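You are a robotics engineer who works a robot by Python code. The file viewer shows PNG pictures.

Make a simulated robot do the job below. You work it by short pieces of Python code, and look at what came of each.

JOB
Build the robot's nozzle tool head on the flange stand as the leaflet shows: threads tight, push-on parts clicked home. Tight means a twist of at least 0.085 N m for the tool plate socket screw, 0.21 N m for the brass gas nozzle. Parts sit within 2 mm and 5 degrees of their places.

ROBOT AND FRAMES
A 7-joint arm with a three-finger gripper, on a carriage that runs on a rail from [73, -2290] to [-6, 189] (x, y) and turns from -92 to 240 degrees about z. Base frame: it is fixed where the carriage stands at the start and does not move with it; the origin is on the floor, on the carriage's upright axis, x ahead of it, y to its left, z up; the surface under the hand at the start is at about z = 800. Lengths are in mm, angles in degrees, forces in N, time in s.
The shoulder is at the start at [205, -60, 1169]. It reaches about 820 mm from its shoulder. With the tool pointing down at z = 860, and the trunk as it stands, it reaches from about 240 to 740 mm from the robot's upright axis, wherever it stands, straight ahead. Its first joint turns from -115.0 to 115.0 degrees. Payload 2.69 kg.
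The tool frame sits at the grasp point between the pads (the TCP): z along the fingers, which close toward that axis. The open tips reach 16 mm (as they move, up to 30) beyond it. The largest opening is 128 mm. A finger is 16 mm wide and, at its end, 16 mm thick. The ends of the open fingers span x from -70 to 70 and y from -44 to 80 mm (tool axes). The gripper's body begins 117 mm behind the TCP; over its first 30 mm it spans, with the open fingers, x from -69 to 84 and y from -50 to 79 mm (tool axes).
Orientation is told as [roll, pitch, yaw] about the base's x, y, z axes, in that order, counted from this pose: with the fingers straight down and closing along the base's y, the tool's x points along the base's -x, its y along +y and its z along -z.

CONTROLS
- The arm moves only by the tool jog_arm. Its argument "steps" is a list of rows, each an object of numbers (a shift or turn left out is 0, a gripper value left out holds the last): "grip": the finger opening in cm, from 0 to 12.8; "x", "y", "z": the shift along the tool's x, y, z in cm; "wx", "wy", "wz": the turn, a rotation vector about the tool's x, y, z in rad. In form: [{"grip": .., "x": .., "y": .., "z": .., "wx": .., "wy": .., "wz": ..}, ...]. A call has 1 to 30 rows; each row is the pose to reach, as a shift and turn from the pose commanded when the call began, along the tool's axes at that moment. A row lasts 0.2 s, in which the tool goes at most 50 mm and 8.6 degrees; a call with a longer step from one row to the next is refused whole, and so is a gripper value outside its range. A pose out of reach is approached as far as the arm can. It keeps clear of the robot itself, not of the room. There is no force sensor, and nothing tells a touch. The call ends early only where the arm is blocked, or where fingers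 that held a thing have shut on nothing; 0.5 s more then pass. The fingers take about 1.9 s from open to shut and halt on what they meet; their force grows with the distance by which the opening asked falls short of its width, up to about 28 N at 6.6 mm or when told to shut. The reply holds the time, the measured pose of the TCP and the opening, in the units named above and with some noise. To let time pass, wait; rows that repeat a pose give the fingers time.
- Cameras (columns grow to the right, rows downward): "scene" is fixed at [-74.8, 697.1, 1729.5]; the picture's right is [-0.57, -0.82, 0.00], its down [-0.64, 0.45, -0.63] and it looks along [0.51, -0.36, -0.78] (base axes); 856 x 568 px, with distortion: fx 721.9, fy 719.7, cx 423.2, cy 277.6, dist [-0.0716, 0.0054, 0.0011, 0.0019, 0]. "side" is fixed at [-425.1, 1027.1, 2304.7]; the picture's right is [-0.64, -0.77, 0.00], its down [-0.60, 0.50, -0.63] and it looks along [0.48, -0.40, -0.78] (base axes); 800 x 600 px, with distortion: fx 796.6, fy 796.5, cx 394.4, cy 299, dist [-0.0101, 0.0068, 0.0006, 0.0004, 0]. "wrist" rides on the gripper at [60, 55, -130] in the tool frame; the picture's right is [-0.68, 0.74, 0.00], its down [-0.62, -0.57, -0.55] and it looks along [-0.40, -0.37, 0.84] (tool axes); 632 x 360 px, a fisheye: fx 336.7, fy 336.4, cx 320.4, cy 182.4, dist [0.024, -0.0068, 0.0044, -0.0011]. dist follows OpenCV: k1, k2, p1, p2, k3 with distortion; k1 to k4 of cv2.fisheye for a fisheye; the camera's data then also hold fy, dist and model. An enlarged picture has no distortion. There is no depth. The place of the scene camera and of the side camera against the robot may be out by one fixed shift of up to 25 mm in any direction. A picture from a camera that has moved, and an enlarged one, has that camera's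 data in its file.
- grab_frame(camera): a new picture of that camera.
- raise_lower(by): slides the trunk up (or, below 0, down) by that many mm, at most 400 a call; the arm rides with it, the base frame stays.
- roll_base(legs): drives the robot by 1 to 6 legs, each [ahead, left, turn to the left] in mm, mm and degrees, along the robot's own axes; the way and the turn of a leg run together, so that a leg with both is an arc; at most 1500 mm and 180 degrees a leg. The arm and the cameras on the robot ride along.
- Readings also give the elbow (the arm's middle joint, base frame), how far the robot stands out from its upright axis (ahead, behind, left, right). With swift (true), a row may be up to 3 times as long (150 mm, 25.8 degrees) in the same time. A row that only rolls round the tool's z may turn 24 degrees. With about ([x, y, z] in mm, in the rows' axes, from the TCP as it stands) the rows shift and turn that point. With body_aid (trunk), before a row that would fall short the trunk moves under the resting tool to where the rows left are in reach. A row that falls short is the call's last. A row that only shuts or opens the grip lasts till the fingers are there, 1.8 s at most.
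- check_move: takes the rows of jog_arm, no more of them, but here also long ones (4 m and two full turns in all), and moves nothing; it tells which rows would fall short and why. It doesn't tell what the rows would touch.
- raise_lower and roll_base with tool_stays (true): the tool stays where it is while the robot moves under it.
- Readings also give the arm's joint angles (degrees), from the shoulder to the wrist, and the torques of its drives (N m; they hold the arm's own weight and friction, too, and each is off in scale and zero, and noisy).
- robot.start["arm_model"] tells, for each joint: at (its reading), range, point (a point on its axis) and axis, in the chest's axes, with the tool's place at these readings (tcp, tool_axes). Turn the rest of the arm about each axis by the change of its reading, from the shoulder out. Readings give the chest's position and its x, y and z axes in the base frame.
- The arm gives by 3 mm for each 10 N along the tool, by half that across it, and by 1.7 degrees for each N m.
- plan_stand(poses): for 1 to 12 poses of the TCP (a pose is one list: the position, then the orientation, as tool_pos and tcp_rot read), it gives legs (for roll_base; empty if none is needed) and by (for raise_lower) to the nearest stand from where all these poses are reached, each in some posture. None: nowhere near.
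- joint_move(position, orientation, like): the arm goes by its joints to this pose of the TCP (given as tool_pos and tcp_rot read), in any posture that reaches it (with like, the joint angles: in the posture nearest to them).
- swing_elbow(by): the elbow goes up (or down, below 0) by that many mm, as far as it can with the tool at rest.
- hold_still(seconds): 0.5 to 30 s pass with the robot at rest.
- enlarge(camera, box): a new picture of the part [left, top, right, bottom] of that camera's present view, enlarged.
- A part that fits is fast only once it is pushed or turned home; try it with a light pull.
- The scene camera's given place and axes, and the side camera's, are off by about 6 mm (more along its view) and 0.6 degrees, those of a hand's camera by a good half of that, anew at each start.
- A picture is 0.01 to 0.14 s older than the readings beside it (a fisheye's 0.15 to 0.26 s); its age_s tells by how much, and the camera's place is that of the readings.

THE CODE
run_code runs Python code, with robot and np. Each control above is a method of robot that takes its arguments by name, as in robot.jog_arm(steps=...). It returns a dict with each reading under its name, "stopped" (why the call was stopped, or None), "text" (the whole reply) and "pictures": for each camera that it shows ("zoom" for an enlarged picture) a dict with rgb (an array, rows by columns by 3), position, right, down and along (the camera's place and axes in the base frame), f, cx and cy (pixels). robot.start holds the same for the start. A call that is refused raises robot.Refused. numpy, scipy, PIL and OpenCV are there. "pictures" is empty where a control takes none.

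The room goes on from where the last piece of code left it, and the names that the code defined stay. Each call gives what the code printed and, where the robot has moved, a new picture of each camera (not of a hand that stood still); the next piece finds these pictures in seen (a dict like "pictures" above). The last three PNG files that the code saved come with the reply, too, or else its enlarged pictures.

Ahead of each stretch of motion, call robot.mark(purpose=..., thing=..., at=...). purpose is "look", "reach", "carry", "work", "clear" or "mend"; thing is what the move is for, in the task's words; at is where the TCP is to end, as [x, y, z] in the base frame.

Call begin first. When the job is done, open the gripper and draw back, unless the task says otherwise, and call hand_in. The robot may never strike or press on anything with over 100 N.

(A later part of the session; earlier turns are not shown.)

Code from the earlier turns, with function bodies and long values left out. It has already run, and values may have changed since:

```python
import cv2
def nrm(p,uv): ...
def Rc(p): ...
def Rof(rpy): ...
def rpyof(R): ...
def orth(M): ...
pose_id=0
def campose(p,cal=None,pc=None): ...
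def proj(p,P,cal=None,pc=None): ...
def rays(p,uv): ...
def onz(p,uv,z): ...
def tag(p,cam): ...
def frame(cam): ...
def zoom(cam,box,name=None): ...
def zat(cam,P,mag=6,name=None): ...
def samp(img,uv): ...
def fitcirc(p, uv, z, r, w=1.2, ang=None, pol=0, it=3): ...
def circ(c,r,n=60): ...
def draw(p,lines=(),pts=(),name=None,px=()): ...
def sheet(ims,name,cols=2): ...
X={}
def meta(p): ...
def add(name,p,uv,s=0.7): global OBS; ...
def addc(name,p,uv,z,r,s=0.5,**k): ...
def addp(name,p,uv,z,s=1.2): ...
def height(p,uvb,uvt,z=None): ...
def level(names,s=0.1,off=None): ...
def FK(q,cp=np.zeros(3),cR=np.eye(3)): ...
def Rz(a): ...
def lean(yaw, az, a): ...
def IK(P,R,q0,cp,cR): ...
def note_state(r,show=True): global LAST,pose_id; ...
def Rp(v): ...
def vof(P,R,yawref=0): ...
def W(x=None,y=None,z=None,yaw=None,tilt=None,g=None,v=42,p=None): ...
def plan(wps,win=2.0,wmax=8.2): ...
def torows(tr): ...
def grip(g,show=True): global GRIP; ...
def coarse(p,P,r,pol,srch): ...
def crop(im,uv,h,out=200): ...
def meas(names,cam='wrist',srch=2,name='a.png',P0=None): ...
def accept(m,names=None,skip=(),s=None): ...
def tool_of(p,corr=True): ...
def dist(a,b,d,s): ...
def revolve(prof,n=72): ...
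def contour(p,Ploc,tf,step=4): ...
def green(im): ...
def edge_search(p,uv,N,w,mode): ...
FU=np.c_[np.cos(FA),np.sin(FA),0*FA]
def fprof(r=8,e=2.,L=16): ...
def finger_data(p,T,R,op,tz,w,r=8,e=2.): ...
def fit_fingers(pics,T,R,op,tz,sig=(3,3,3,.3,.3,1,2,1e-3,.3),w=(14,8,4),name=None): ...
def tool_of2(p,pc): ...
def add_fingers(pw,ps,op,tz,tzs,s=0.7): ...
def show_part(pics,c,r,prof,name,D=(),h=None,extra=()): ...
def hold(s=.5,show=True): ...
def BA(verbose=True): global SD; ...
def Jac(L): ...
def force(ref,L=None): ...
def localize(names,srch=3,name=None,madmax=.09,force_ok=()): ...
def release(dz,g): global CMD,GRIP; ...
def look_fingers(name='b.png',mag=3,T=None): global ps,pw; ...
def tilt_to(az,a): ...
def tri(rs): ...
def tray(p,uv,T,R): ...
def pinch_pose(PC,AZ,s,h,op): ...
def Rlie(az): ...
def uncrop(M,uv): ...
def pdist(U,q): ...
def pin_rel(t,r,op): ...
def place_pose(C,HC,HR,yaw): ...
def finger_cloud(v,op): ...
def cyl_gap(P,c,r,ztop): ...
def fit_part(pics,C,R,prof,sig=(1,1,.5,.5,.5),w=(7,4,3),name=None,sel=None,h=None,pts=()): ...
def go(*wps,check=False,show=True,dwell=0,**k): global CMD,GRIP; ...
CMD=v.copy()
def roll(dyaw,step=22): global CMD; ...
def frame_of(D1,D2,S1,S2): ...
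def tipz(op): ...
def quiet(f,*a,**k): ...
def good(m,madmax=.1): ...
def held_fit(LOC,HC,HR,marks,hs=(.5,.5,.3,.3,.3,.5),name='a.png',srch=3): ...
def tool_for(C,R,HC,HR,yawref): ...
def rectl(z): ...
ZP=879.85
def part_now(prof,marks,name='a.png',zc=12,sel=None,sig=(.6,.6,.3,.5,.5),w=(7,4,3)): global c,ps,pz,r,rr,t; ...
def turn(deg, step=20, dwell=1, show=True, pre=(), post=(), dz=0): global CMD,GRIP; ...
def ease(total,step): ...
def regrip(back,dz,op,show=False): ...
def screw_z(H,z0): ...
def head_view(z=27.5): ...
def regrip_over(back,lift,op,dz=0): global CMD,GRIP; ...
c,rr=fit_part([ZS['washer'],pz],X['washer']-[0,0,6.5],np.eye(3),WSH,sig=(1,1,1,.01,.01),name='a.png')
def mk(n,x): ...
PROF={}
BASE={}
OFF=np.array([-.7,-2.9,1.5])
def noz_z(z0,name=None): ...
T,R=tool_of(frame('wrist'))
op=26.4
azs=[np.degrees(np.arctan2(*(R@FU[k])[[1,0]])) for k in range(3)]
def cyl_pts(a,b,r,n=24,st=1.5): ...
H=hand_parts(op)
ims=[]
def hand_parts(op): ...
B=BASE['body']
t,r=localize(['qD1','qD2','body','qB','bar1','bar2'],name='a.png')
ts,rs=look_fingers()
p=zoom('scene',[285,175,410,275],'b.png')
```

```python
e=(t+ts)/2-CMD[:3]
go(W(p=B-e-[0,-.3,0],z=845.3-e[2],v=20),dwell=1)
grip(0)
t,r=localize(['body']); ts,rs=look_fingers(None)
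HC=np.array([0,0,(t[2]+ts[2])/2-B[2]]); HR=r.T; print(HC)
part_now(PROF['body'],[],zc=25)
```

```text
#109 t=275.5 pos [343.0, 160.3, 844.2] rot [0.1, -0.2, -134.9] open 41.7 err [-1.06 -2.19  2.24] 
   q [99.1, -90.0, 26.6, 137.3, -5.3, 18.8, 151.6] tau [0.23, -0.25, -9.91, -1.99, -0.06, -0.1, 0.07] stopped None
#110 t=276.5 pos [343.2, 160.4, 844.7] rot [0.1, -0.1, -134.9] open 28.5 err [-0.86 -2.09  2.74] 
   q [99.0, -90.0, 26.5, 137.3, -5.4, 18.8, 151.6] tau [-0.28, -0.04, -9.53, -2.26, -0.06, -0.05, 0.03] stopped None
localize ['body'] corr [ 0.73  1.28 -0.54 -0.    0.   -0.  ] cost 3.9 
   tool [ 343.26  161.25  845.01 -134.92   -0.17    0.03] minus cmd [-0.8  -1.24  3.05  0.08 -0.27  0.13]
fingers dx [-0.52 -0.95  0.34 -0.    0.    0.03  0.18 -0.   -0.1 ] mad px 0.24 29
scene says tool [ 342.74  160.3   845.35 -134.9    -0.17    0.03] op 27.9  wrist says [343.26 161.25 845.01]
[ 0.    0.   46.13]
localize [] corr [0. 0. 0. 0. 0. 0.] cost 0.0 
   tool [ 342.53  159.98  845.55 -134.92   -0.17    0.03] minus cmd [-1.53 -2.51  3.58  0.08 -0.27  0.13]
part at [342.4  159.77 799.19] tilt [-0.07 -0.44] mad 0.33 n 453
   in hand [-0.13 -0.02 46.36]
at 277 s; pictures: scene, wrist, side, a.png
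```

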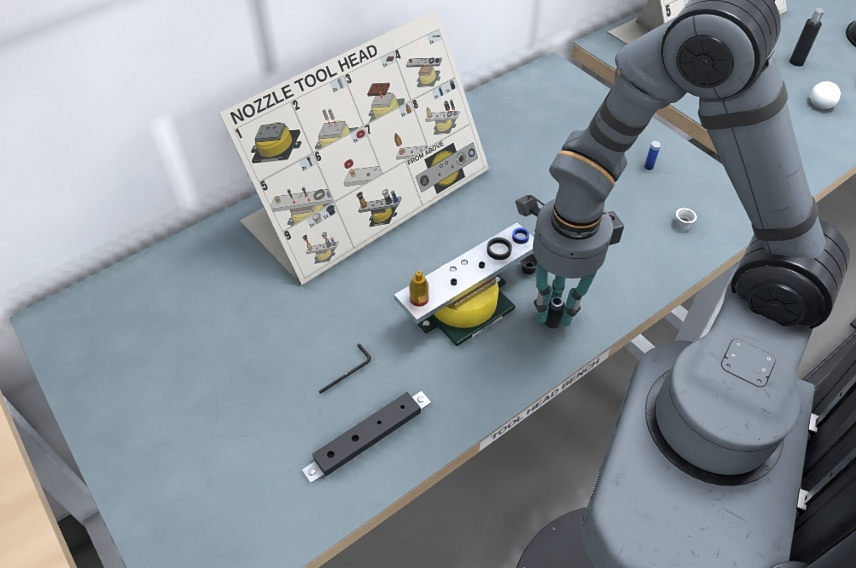

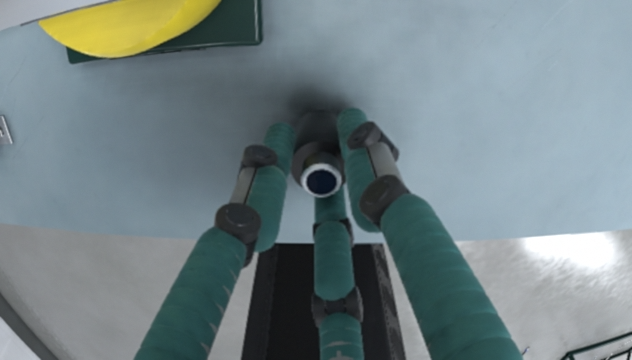

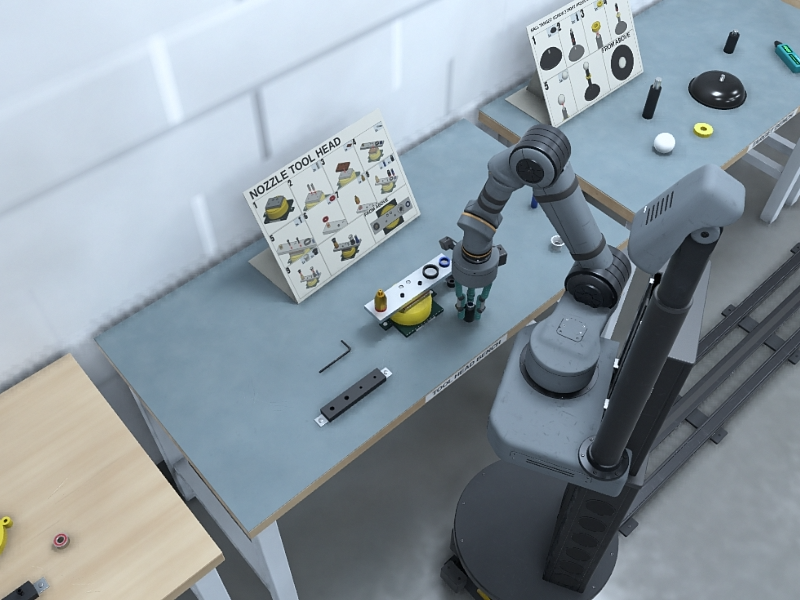

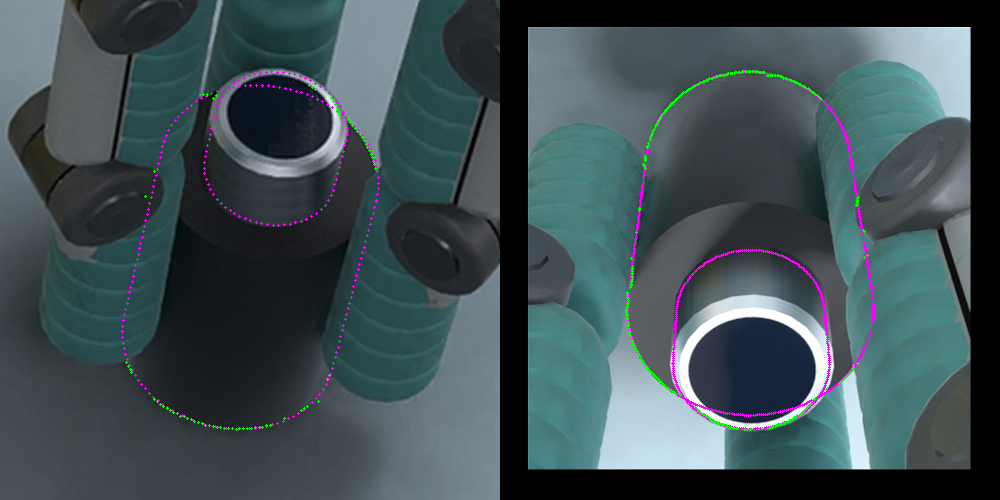

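```python
HC=np.array([0,0,46.25]); HR=np.diag([-1.,1,-1])
K=X['qK']; robot.mark(purpose='carry',thing='black sensor body',at=[K[0],K[1],ZP+46.25])
go(W(z=935,v=38),W(x=375,y=170,z=966,v=36),W(p=K-np.array([-.8,-2.4,0]),z=962,v=28),W(z=940,v=12),dwell=2)
ref=pose_id
part_now(PROF['body'],['qD1','qD2','qB'],zc=15); ts,rs=look_fingers(); print(K)
```

```text
#111 t=279.2 pos [454.1, 184.4, 942.0] rot [0.0, 0.0, -134.9] open 28.5 err [-0.55 -3.07  2.  ] 
   q [86.9, -74.3, 22.3, 109.3, -15.1, 56.5, 137.1] tau [-0.45, 0.19, -11.37, -4.29, -0.08, -0.11, 0.02] stopped None
localize ['qD1', 'qD2', 'qB'] corr [ 0.16 -0.57 -0.13 -0.01 -0.    0.34] cost 1.6 
   tool [ 454.36  184.42  941.68 -134.68   -0.      0.07] minus cmd [-0.28 -3.05  1.68  0.32 -0.1   0.17]
part at [454.4  184.32 895.85] tilt [ 0.18 -0.04] mad 0.44 n 467
   in hand [-0.01  0.13 45.83]
fingers dx [ 0.27  0.16  0.02  0.01 -0.   -0.06 -0.31 -0.   -0.21] mad px 0.18 36
scene says tool [ 454.64  184.58  941.7  -134.73    0.      0.07] op 27.4  wrist says [454.36 184.42 941.68]
[453.85 185.07 889.85]
at 279 s; pictures: scene, wrist, side, a.png, b.png
```

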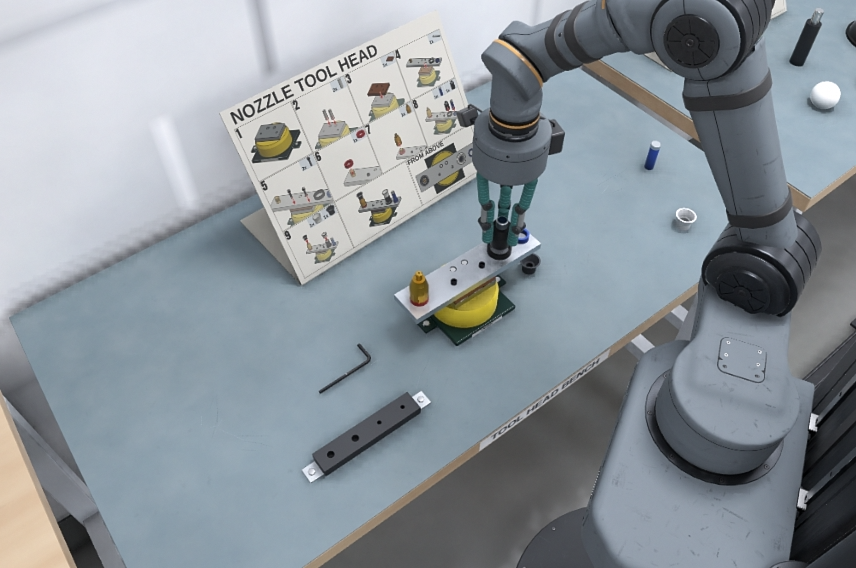

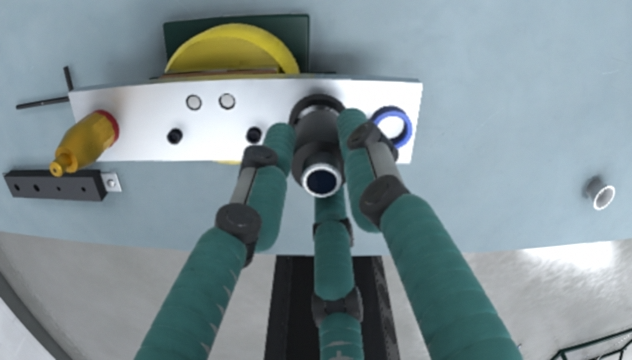

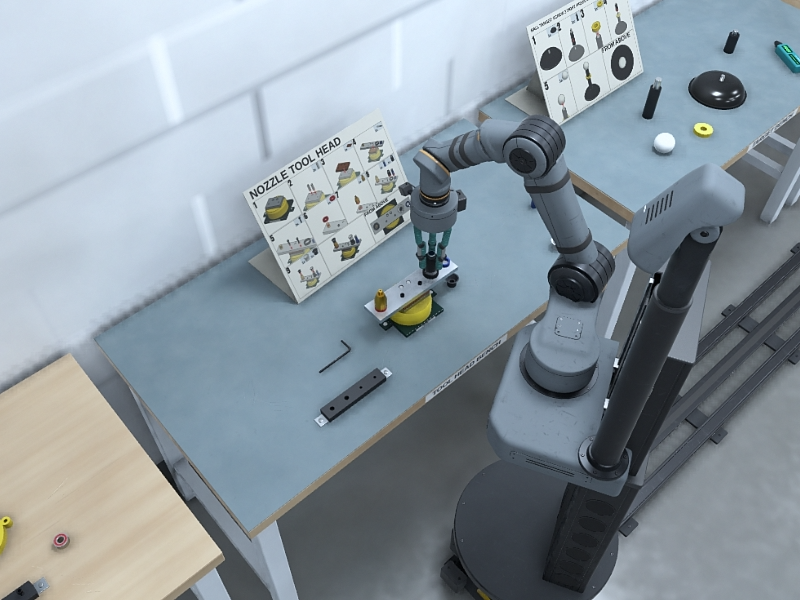

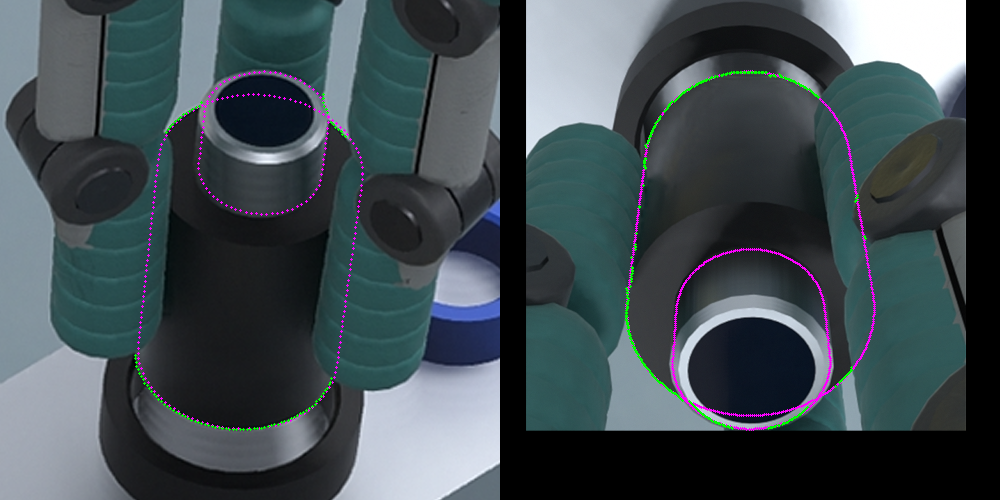

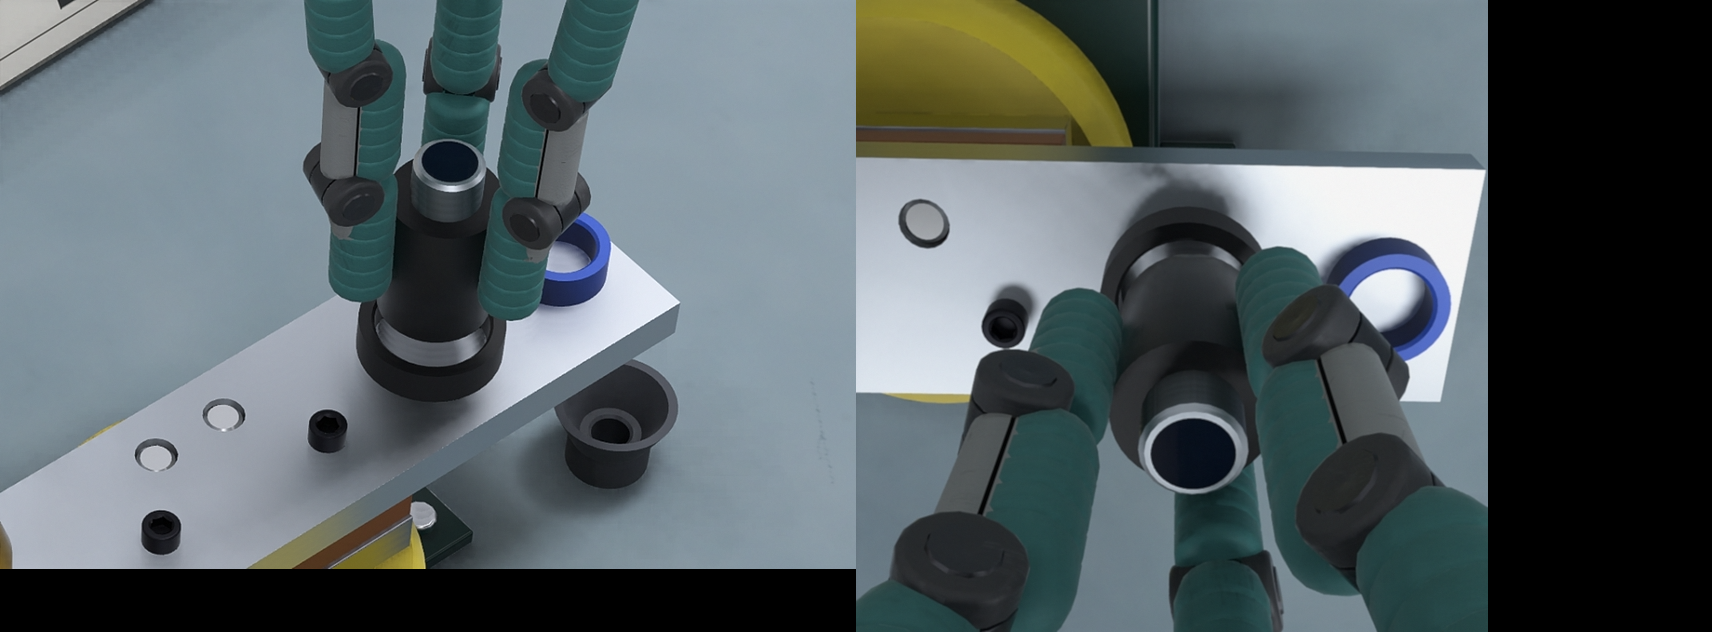

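```python
d=K-c
go(W(x=CMD[0]+d[0]-.05,y=CMD[1]+d[1]-.05,z=CMD[2]-3,v=4),W(z=CMD[2]-10,v=4),dwell=2)
force(ref); part_now(PROF['body'],['qD1','qD2','qB'],zc=15)
```

```text
#112 t=280.7 pos [455.3, 185.5, 932.2] rot [0.0, 0.0, -134.8] open 28.5 err [ 1.25 -2.68  2.2 ] 
   q [87.1, -74.7, 23.5, 110.2, -14.3, 54.0, 138.0] tau [-0.2, 0.13, -11.16, -4.47, 0.0, -0.26, -0.03] stopped None
   force on tool ~ [-0.58 -0.41  0.71] give [1.8 0.4 0.2]
localize ['qD1', 'qD2', 'qB'] corr [ 1.03 -0.34  0.94  0.01 -0.02  0.13] cost 3.6 
   tool [ 454.14  185.23  931.86 -134.72    0.06   -0.07] minus cmd [ 0.09 -2.95  1.86  0.28 -0.04  0.03]
part at [453.37 185.23 886.02] tilt [0.37 1.02] mad 0.70 n 435
   in hand [-0.62 -0.56 45.84]
at 281 s; pictures: scene, wrist, side, a.png
```

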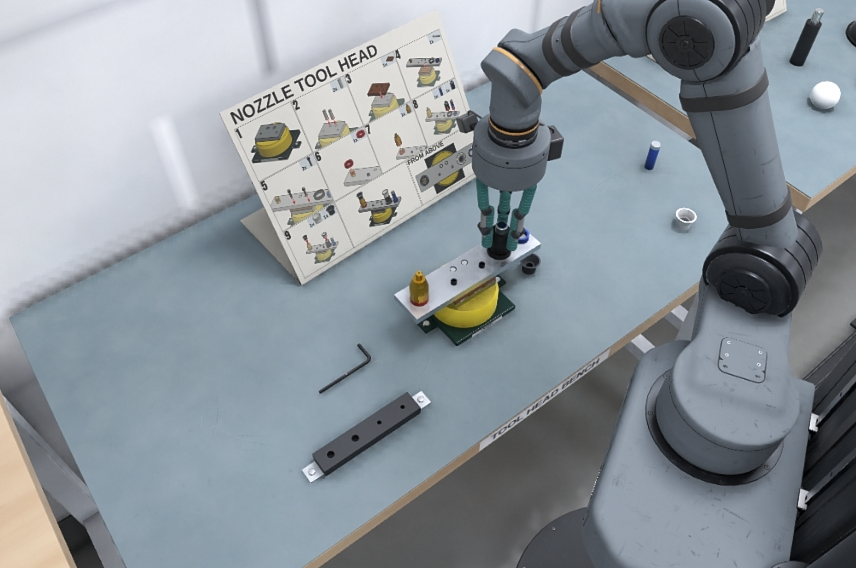

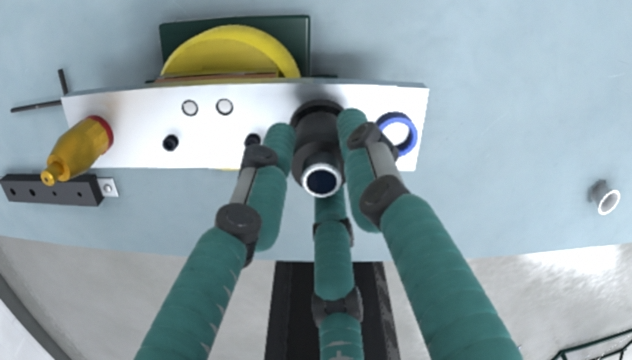

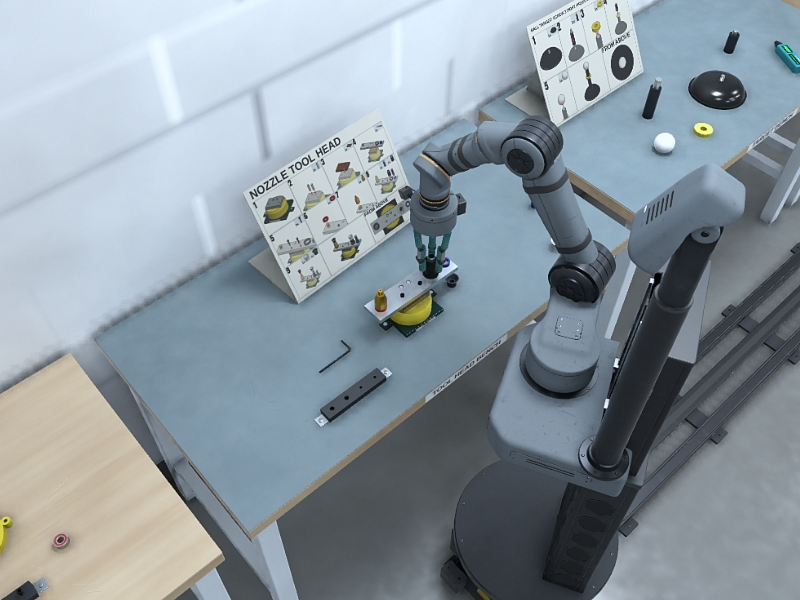

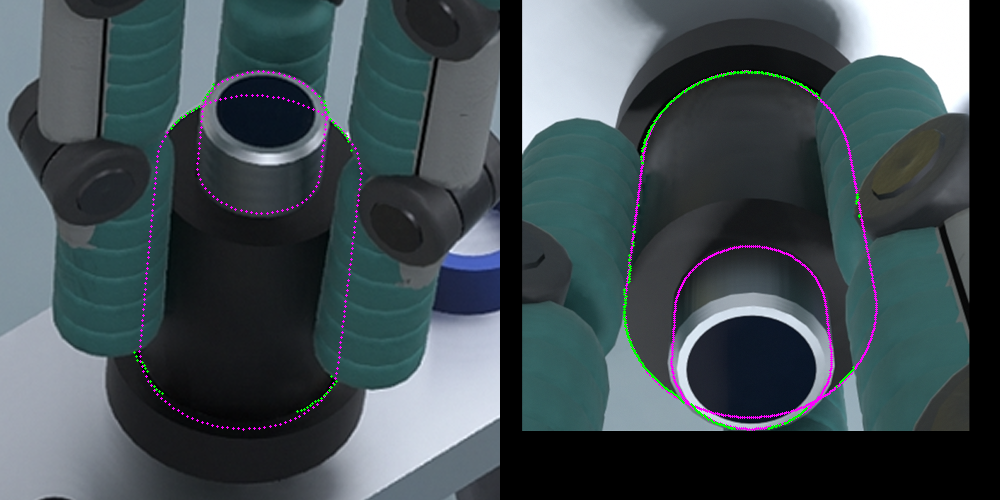

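```python
def top_z(A,z0,rad,pol,name=None,cams=('scene','wrist')):
    O=[];Dd=[]; ims=[]
    for cam in cams:
        P=np.r_[A[:2],z0]; p=zat(cam,P); c_=coarse(p,P,rad,pol,3); f=fitcirc(p,proj(p,c_),z0,rad,w=.55,pol=pol)
        o,d=rays(p,f['uv']); d=d[0]; s=((A-o)[:2]@d[:2])/(d[:2]@d[:2]); Q=o+s*d; O.append(o); Dd.append(d/np.linalg.norm(d))
        print('  ',cam,'on axis z %.2f sideways'%Q[2],(Q-A)[:2],'r %.2f mad %.2f'%(f['r'],f['mad']))
        im=p['rgb'].copy()
        for e in proj(p,circ(f['c'],f['r'],25)): cv2.circle(im,tuple(np.round(e).astype(int).tolist()),1,(0,255,0),-1)
        ims.append(im)
    if name: sheet(ims,name)
    if len(cams)<2: return Q
    M=[np.eye(3)-np.outer(d,d) for d in Dd]; Q=np.linalg.solve(sum(M),sum(m@o for m,o in zip(M,O))); print('   top at',Q); return Q
HB=X['body'][2]-BASE['body'][2]
Q=top_z(K,886+HB,7,1); print('base above plate',Q[2]-HB-ZP)
robot.mark(purpose='work',thing='black sensor body',at=[K[0],K[1],ZP+46.25])
go(W(z=CMD[2]-12,v=3),dwell=2)
force(ref); t,r=localize(['qD1','qD2','qB']); Q=top_z(K,t[2]-46.2+HB,7,1,'a.png'); print('base above plate',Q[2]-HB-ZP)
```

```text
scene on axis z 938.30 sideways [0.09 0.09] r 6.94 mad 0.04
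   wrist on axis z 937.74 sideways [ 0.01 -0.13] r 6.96 mad 0.02
   top at [454.09 184.98 938.07]
base above plate 5.9986668244827115
#113 t=282.4 pos [453.1, 185.2, 926.6] rot [0.2, 0.2, -134.9] open 28.5 err [-0.95 -2.98  8.6 ] 
   q [87.3, -75.0, 24.3, 110.8, -13.8, 52.2, 138.7] tau [-0.85, -0.91, -5.41, -0.99, 0.49, 0.0, 0.05] stopped None
   force on tool ~ [ 0.65 -2.64 17.66] give [-0.4  0.1  6.6]
localize ['qD1', 'qD2', 'qB'] corr [ 0.74  0.68  0.15  0.02 -0.01  0.2 ] cost 2.3 
   tool [ 453.66  185.18  926.16 -134.72    0.04   -0.29] minus cmd [-0.4  -3.    8.16  0.28 -0.06 -0.19]
   scene on axis z 932.09 sideways [-0.12 -0.12] r 6.96 mad 0.04
   wrist on axis z 932.52 sideways [ 0.   -0.01] r 6.96 mad 0.00
   top at [453.65 185.04 932.22]
base above plate 0.14876690505445822
at 282 s; pictures: scene, wrist, side, a.png
```

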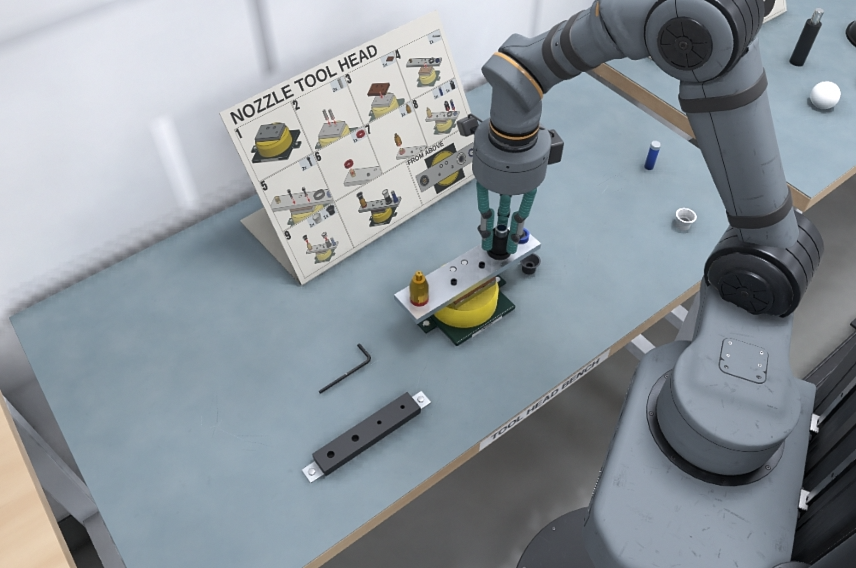

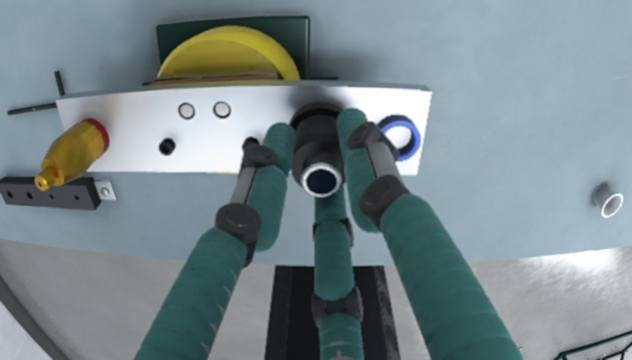

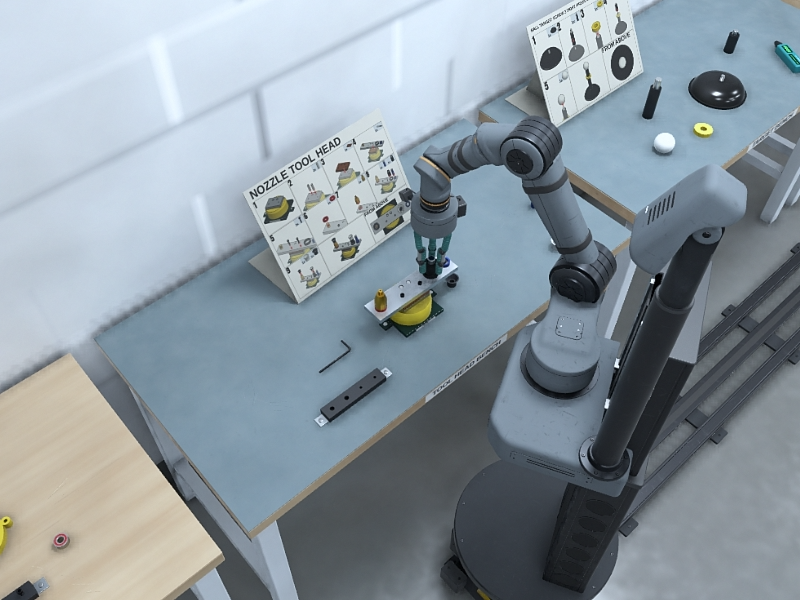

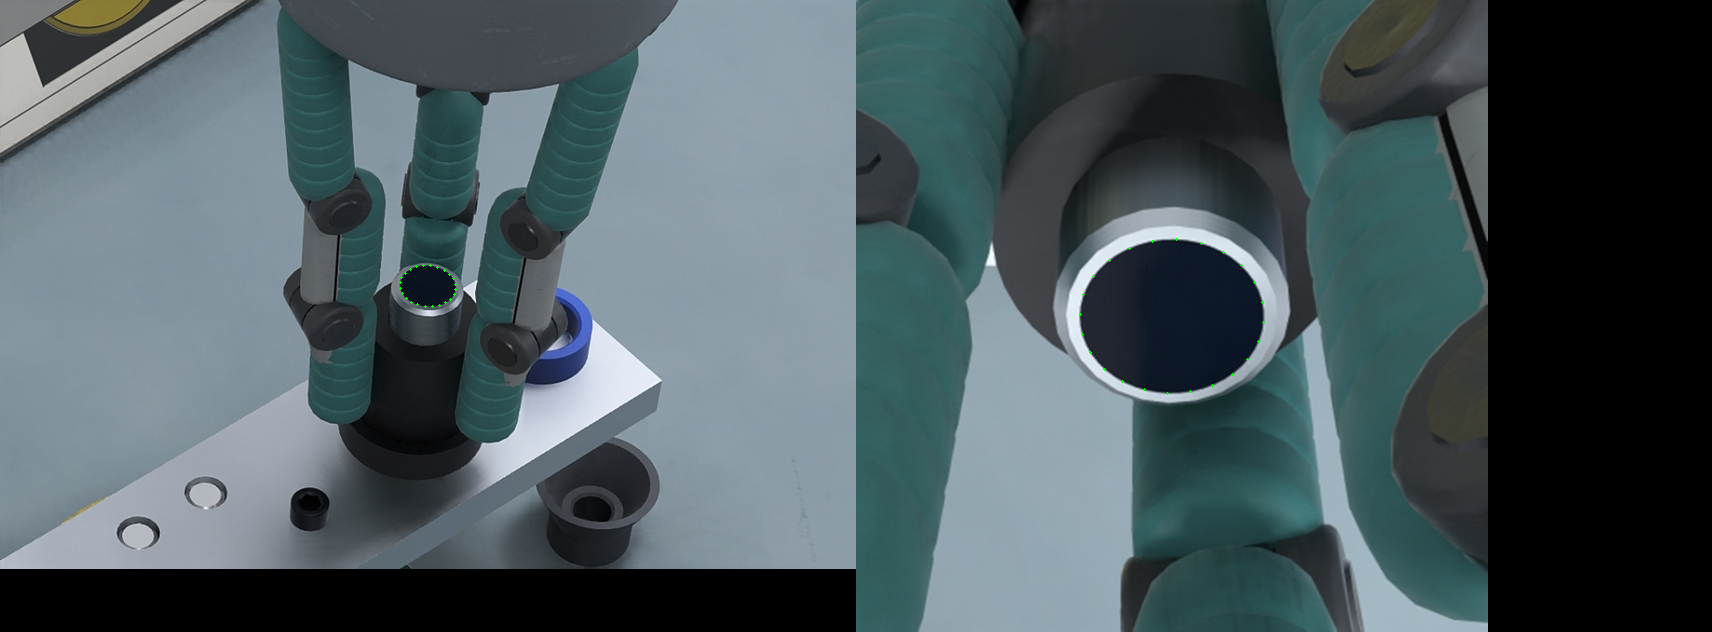

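```python
go(W(z=CMD[2]+7.9,v=4),dwell=2)
force(ref); t,r=localize(['qD1','qD2','qB']); Q=top_z(K,t[2]-46.2+HB,7,1); print('base above plate',Q[2]-HB-ZP)
```

```text
#114 t=283.7 pos [453.2, 185.2, 926.6] rot [0.1, 0.1, -134.9] open 28.5 err [-0.85 -2.98  0.7 ] 
   q [87.3, -74.9, 23.9, 111.1, -13.8, 52.3, 138.6] tau [-0.19, -0.01, -13.02, -5.49, -0.05, -0.06, 0.0] stopped None
   force on tool ~ [ 0.14 -0.12 -5.81] give [-0.3  0.1 -1.3]
localize ['qD1', 'qD2', 'qB'] corr [ 0.55 -0.74  0.56  0.01 -0.01  0.25] cost 2.6 
   tool [ 453.79  185.28  926.11 -134.66   -0.04   -0.12] minus cmd [-0.27 -2.89  0.21  0.34 -0.14 -0.02]
   scene on axis z 932.19 sideways [-0.08 -0.08] r 6.95 mad 0.04
   wrist on axis z 932.22 sideways [-0.01  0.09] r 6.97 mad 0.00
   top at [453.78 185.09 932.2 ]
base above plate 0.13067798086660787
at 284 s; pictures: scene, wrist, side, 1788_zoom.png, 1790_zoom.png, 1792_zoom.png
```

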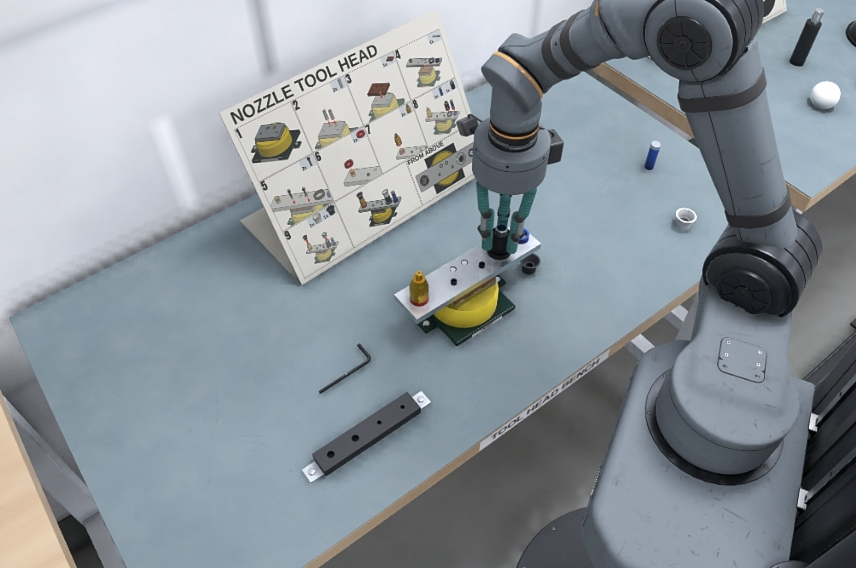

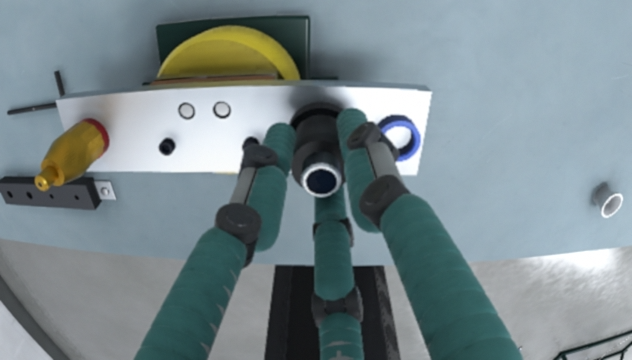

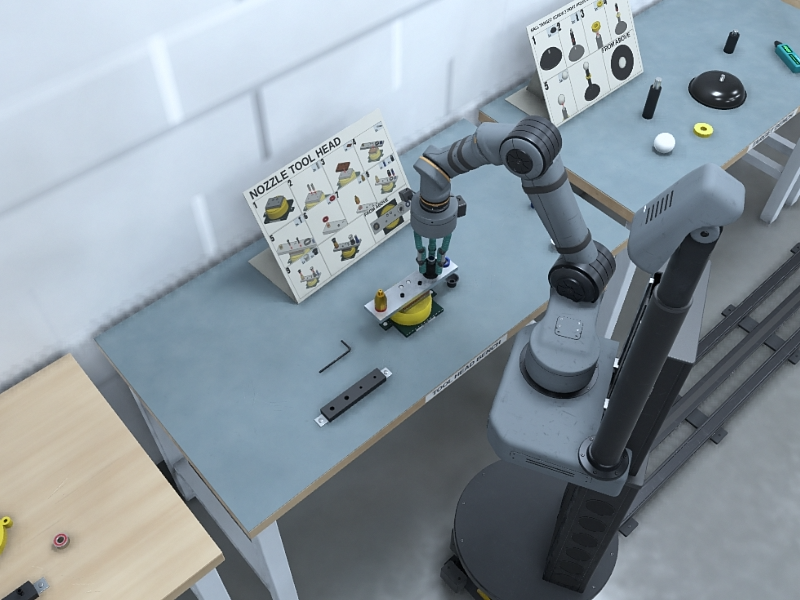

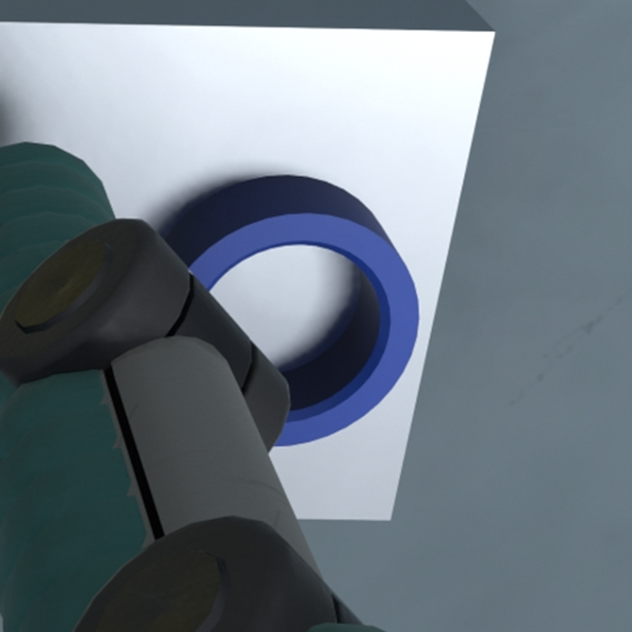

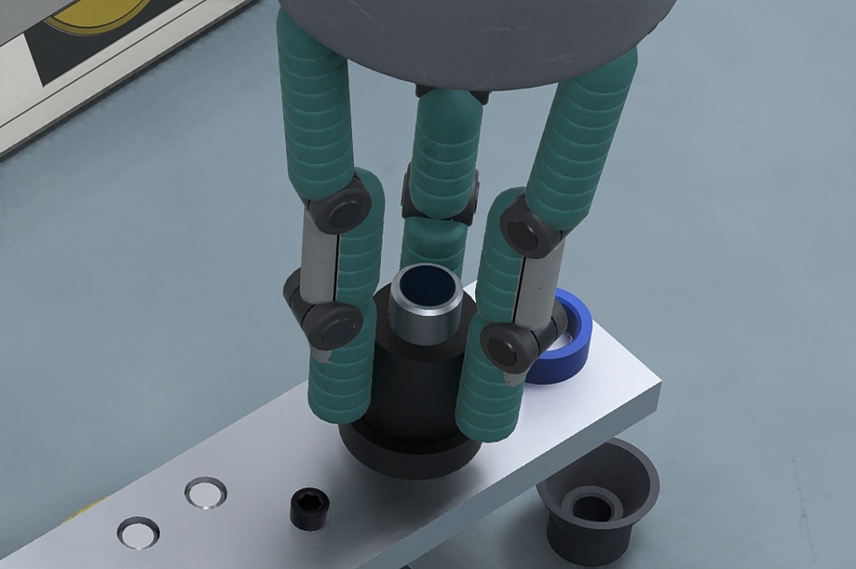

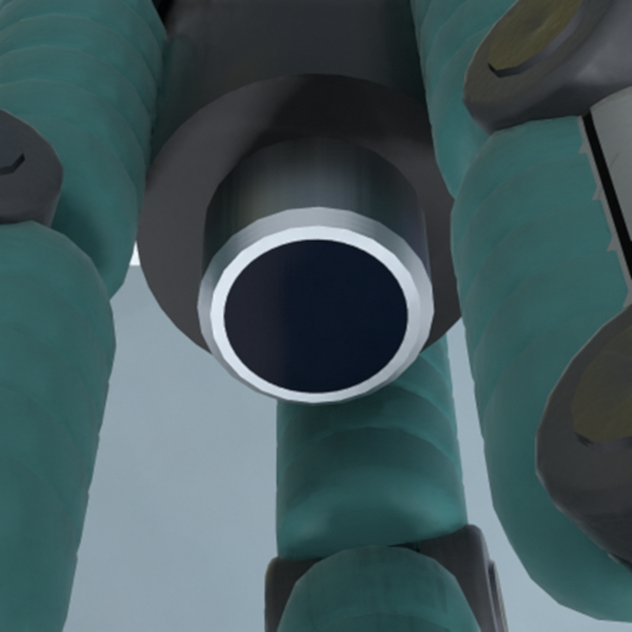

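```python
X['body']=np.array([453.8,185.08,932.18])
robot.mark(purpose='clear',thing='black sensor body',at=[K[0],K[1],ZP+46.25])
grip(39)
B=BASE['blue']; robot.mark(purpose='reach',thing='blue rod',at=[B[0],B[1],855])
go(W(z=1000,v=34),W(x=470,y=60,z=995,v=40),W(x=499,y=-185,z=960,yaw=-155,v=40),W(p=B-OFF,z=935,v=26),W(z=899,v=18),dwell=2)
t,r=localize(['blue','white'],name='a.png'); ts,rs=look_fingers(); print(B)
```

```text
#115 t=284.5 pos [453.9, 185.2, 928.9] rot [0.1, 0.1, -134.9] open 39.1 err [-0.15 -2.98  3.  ] 
   q [87.2, -74.8, 23.7, 110.9, -14.0, 52.8, 138.5] tau [-0.63, -0.03, -10.8, -4.31, -0.07, -0.02, 0.0] stopped None
#116 t=288.7 pos [504.4, -224.8, 902.1] rot [0.1, 0.0, -155.1] open 39.1 err [ 0.5  -1.93  3.1 ] 
   q [91.5, -23.3, 56.2, 54.1, -23.7, 82.6, 93.0] tau [-0.84, 0.13, -16.87, -5.18, -0.03, 0.0, 0.07] stopped None
localize ['blue', 'white'] corr [ 0.31 -0.2  -0.39 -0.02 -0.02  0.42] cost 2.0 
   tool [ 503.9  -226.    901.5  -154.65    0.07   -0.06] minus cmd [-0.01 -3.13  2.5   0.35 -0.03  0.04]
fingers dx [-0.37  0.1  -0.32 -0.02 -0.01 -0.26  0.53  0.   -0.19] mad px 0.15 119
scene says tool [ 503.53 -225.9   901.19 -154.92    0.05   -0.06] op 39.6  wrist says [ 503.9 -226.   901.5]
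[ 503.2  -225.77  798.45]
at 289 s; pictures: scene, wrist, side, a.png, b.png
```

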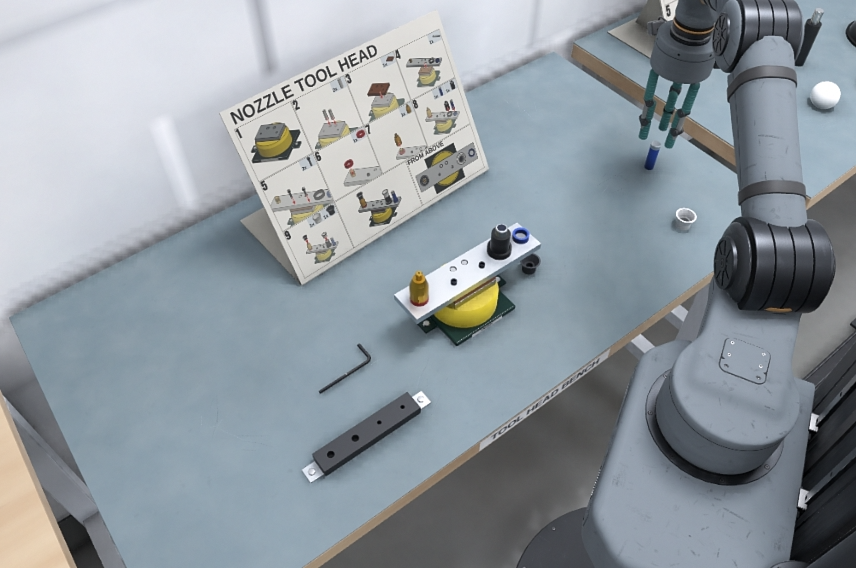

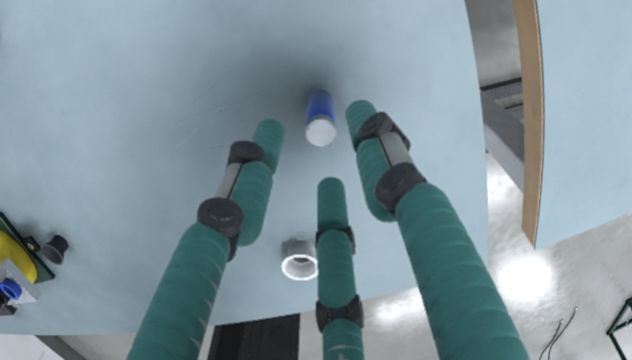

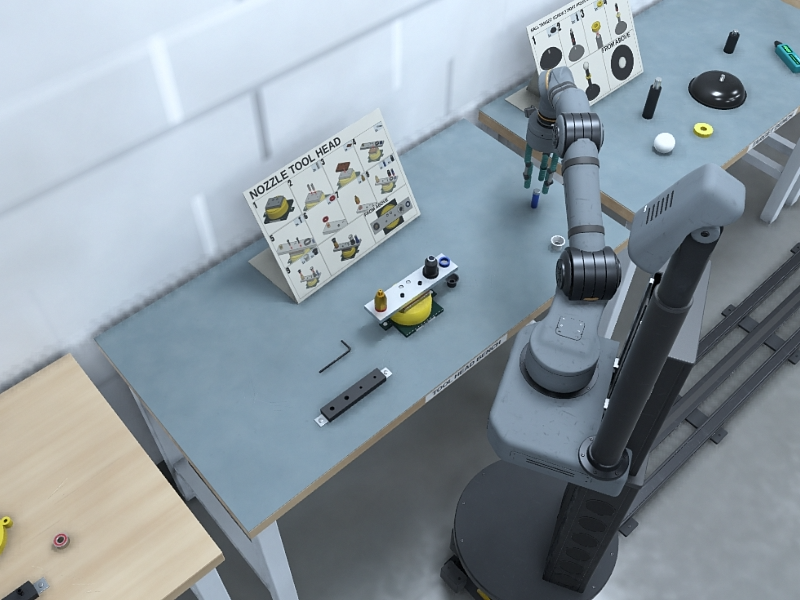

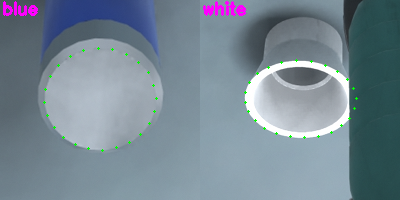

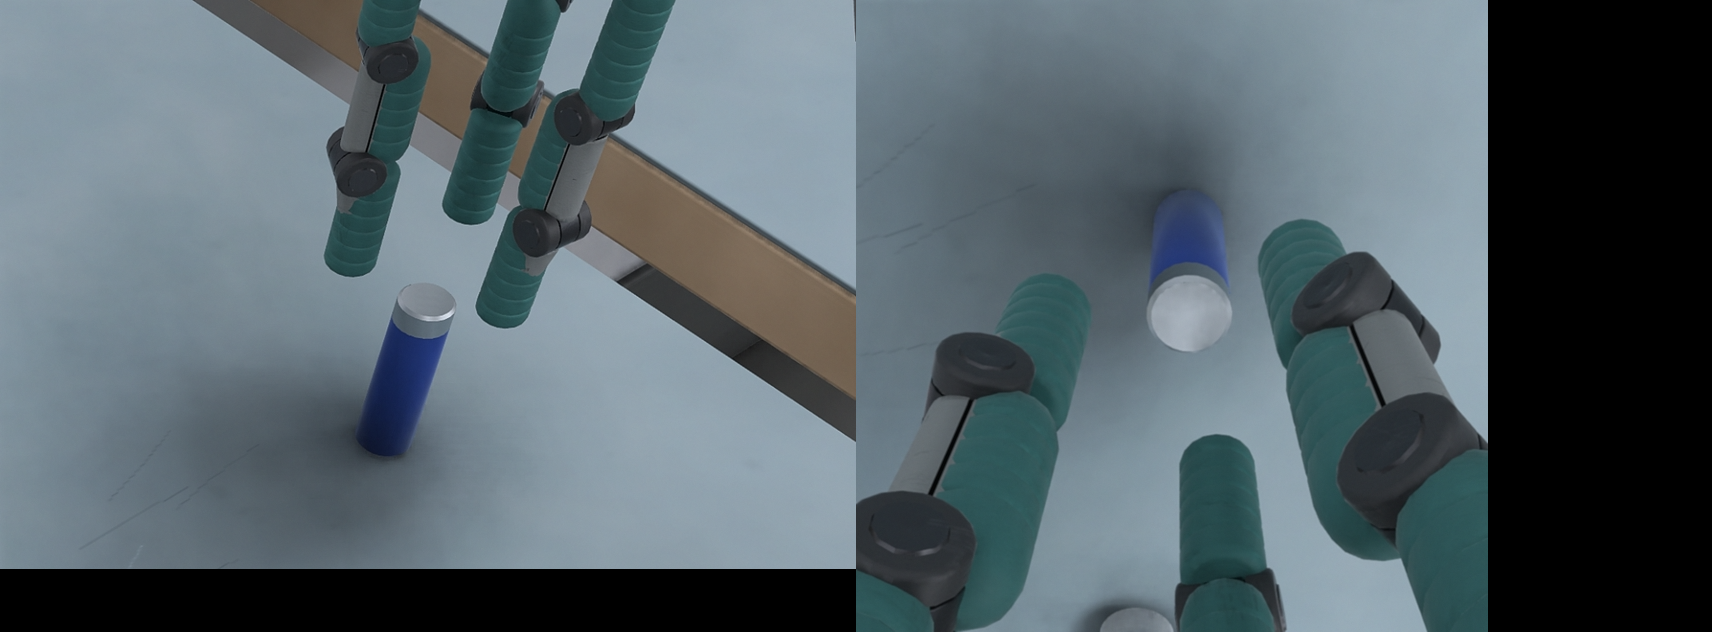

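```python
e=(t+ts)/2-CMD[:3]
go(W(p=B-e,z=856-e[2],g=30,v=18),dwell=1)
grip(0)
t,r=localize(['white','blue']); ts,rs=look_fingers(None)
HC=np.array([0,0,(t[2]+ts[2])/2-B[2]]); HR=np.diag([-1.,1,-1]); print(HC)
part_now(PROF['blue'],['white'],zc=30)
```

```text
#117 t=290.2 pos [503.6, -224.8, 856.4] rot [0.1, 0.0, -155.1] open 30.4 err [ 0.2  -2.11  2.75] 
   q [92.7, -24.8, 60.0, 57.4, -20.5, 73.8, 96.4] tau [0.09, -0.39, -16.72, -4.73, 0.08, -0.11, 0.08] stopped None
#118 t=291.0 pos [503.6, -224.8, 856.1] rot [0.1, 0.0, -155.1] open 17.5 err [ 0.2  -2.11  2.45] 
   q [92.7, -24.8, 60.0, 57.4, -20.5, 73.8, 96.5] tau [-0.39, 0.17, -17.18, -5.11, -0.06, -0.09, 0.0] stopped None
localize ['white', 'blue'] corr [ 0.27 -1.12  0.39  0.04  0.09  0.01] cost 3.1 
   tool [ 503.84 -226.28  855.89 -155.12    0.08    0.07] minus cmd [ 0.44 -3.59  2.23 -0.12 -0.02  0.17]
fingers dx [-1.09  0.01 -0.71  0.   -0.01 -0.06  0.18  0.   -0.11] mad px 0.19 54
scene says tool [ 502.74 -226.27  855.18 -155.18    0.08    0.06] op 16.9  wrist says [ 503.84 -226.28  855.89]
[ 0.    0.   57.08]
localize ['white'] corr [-0.22 -0.32  0.13 -0.    0.01  0.19] cost 0.6 
   tool [ 503.34 -225.48  855.62 -154.93    0.04   -0.  ] minus cmd [-0.05 -2.79  1.97  0.07 -0.06  0.1 ]
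part at [ 503.14 -225.01  798.45] tilt [ 0.91 -0.58] mad 0.43 n 304
   in hand [-0.   -0.48 57.18]
at 291 s; pictures: scene, wrist, side, a.png
```

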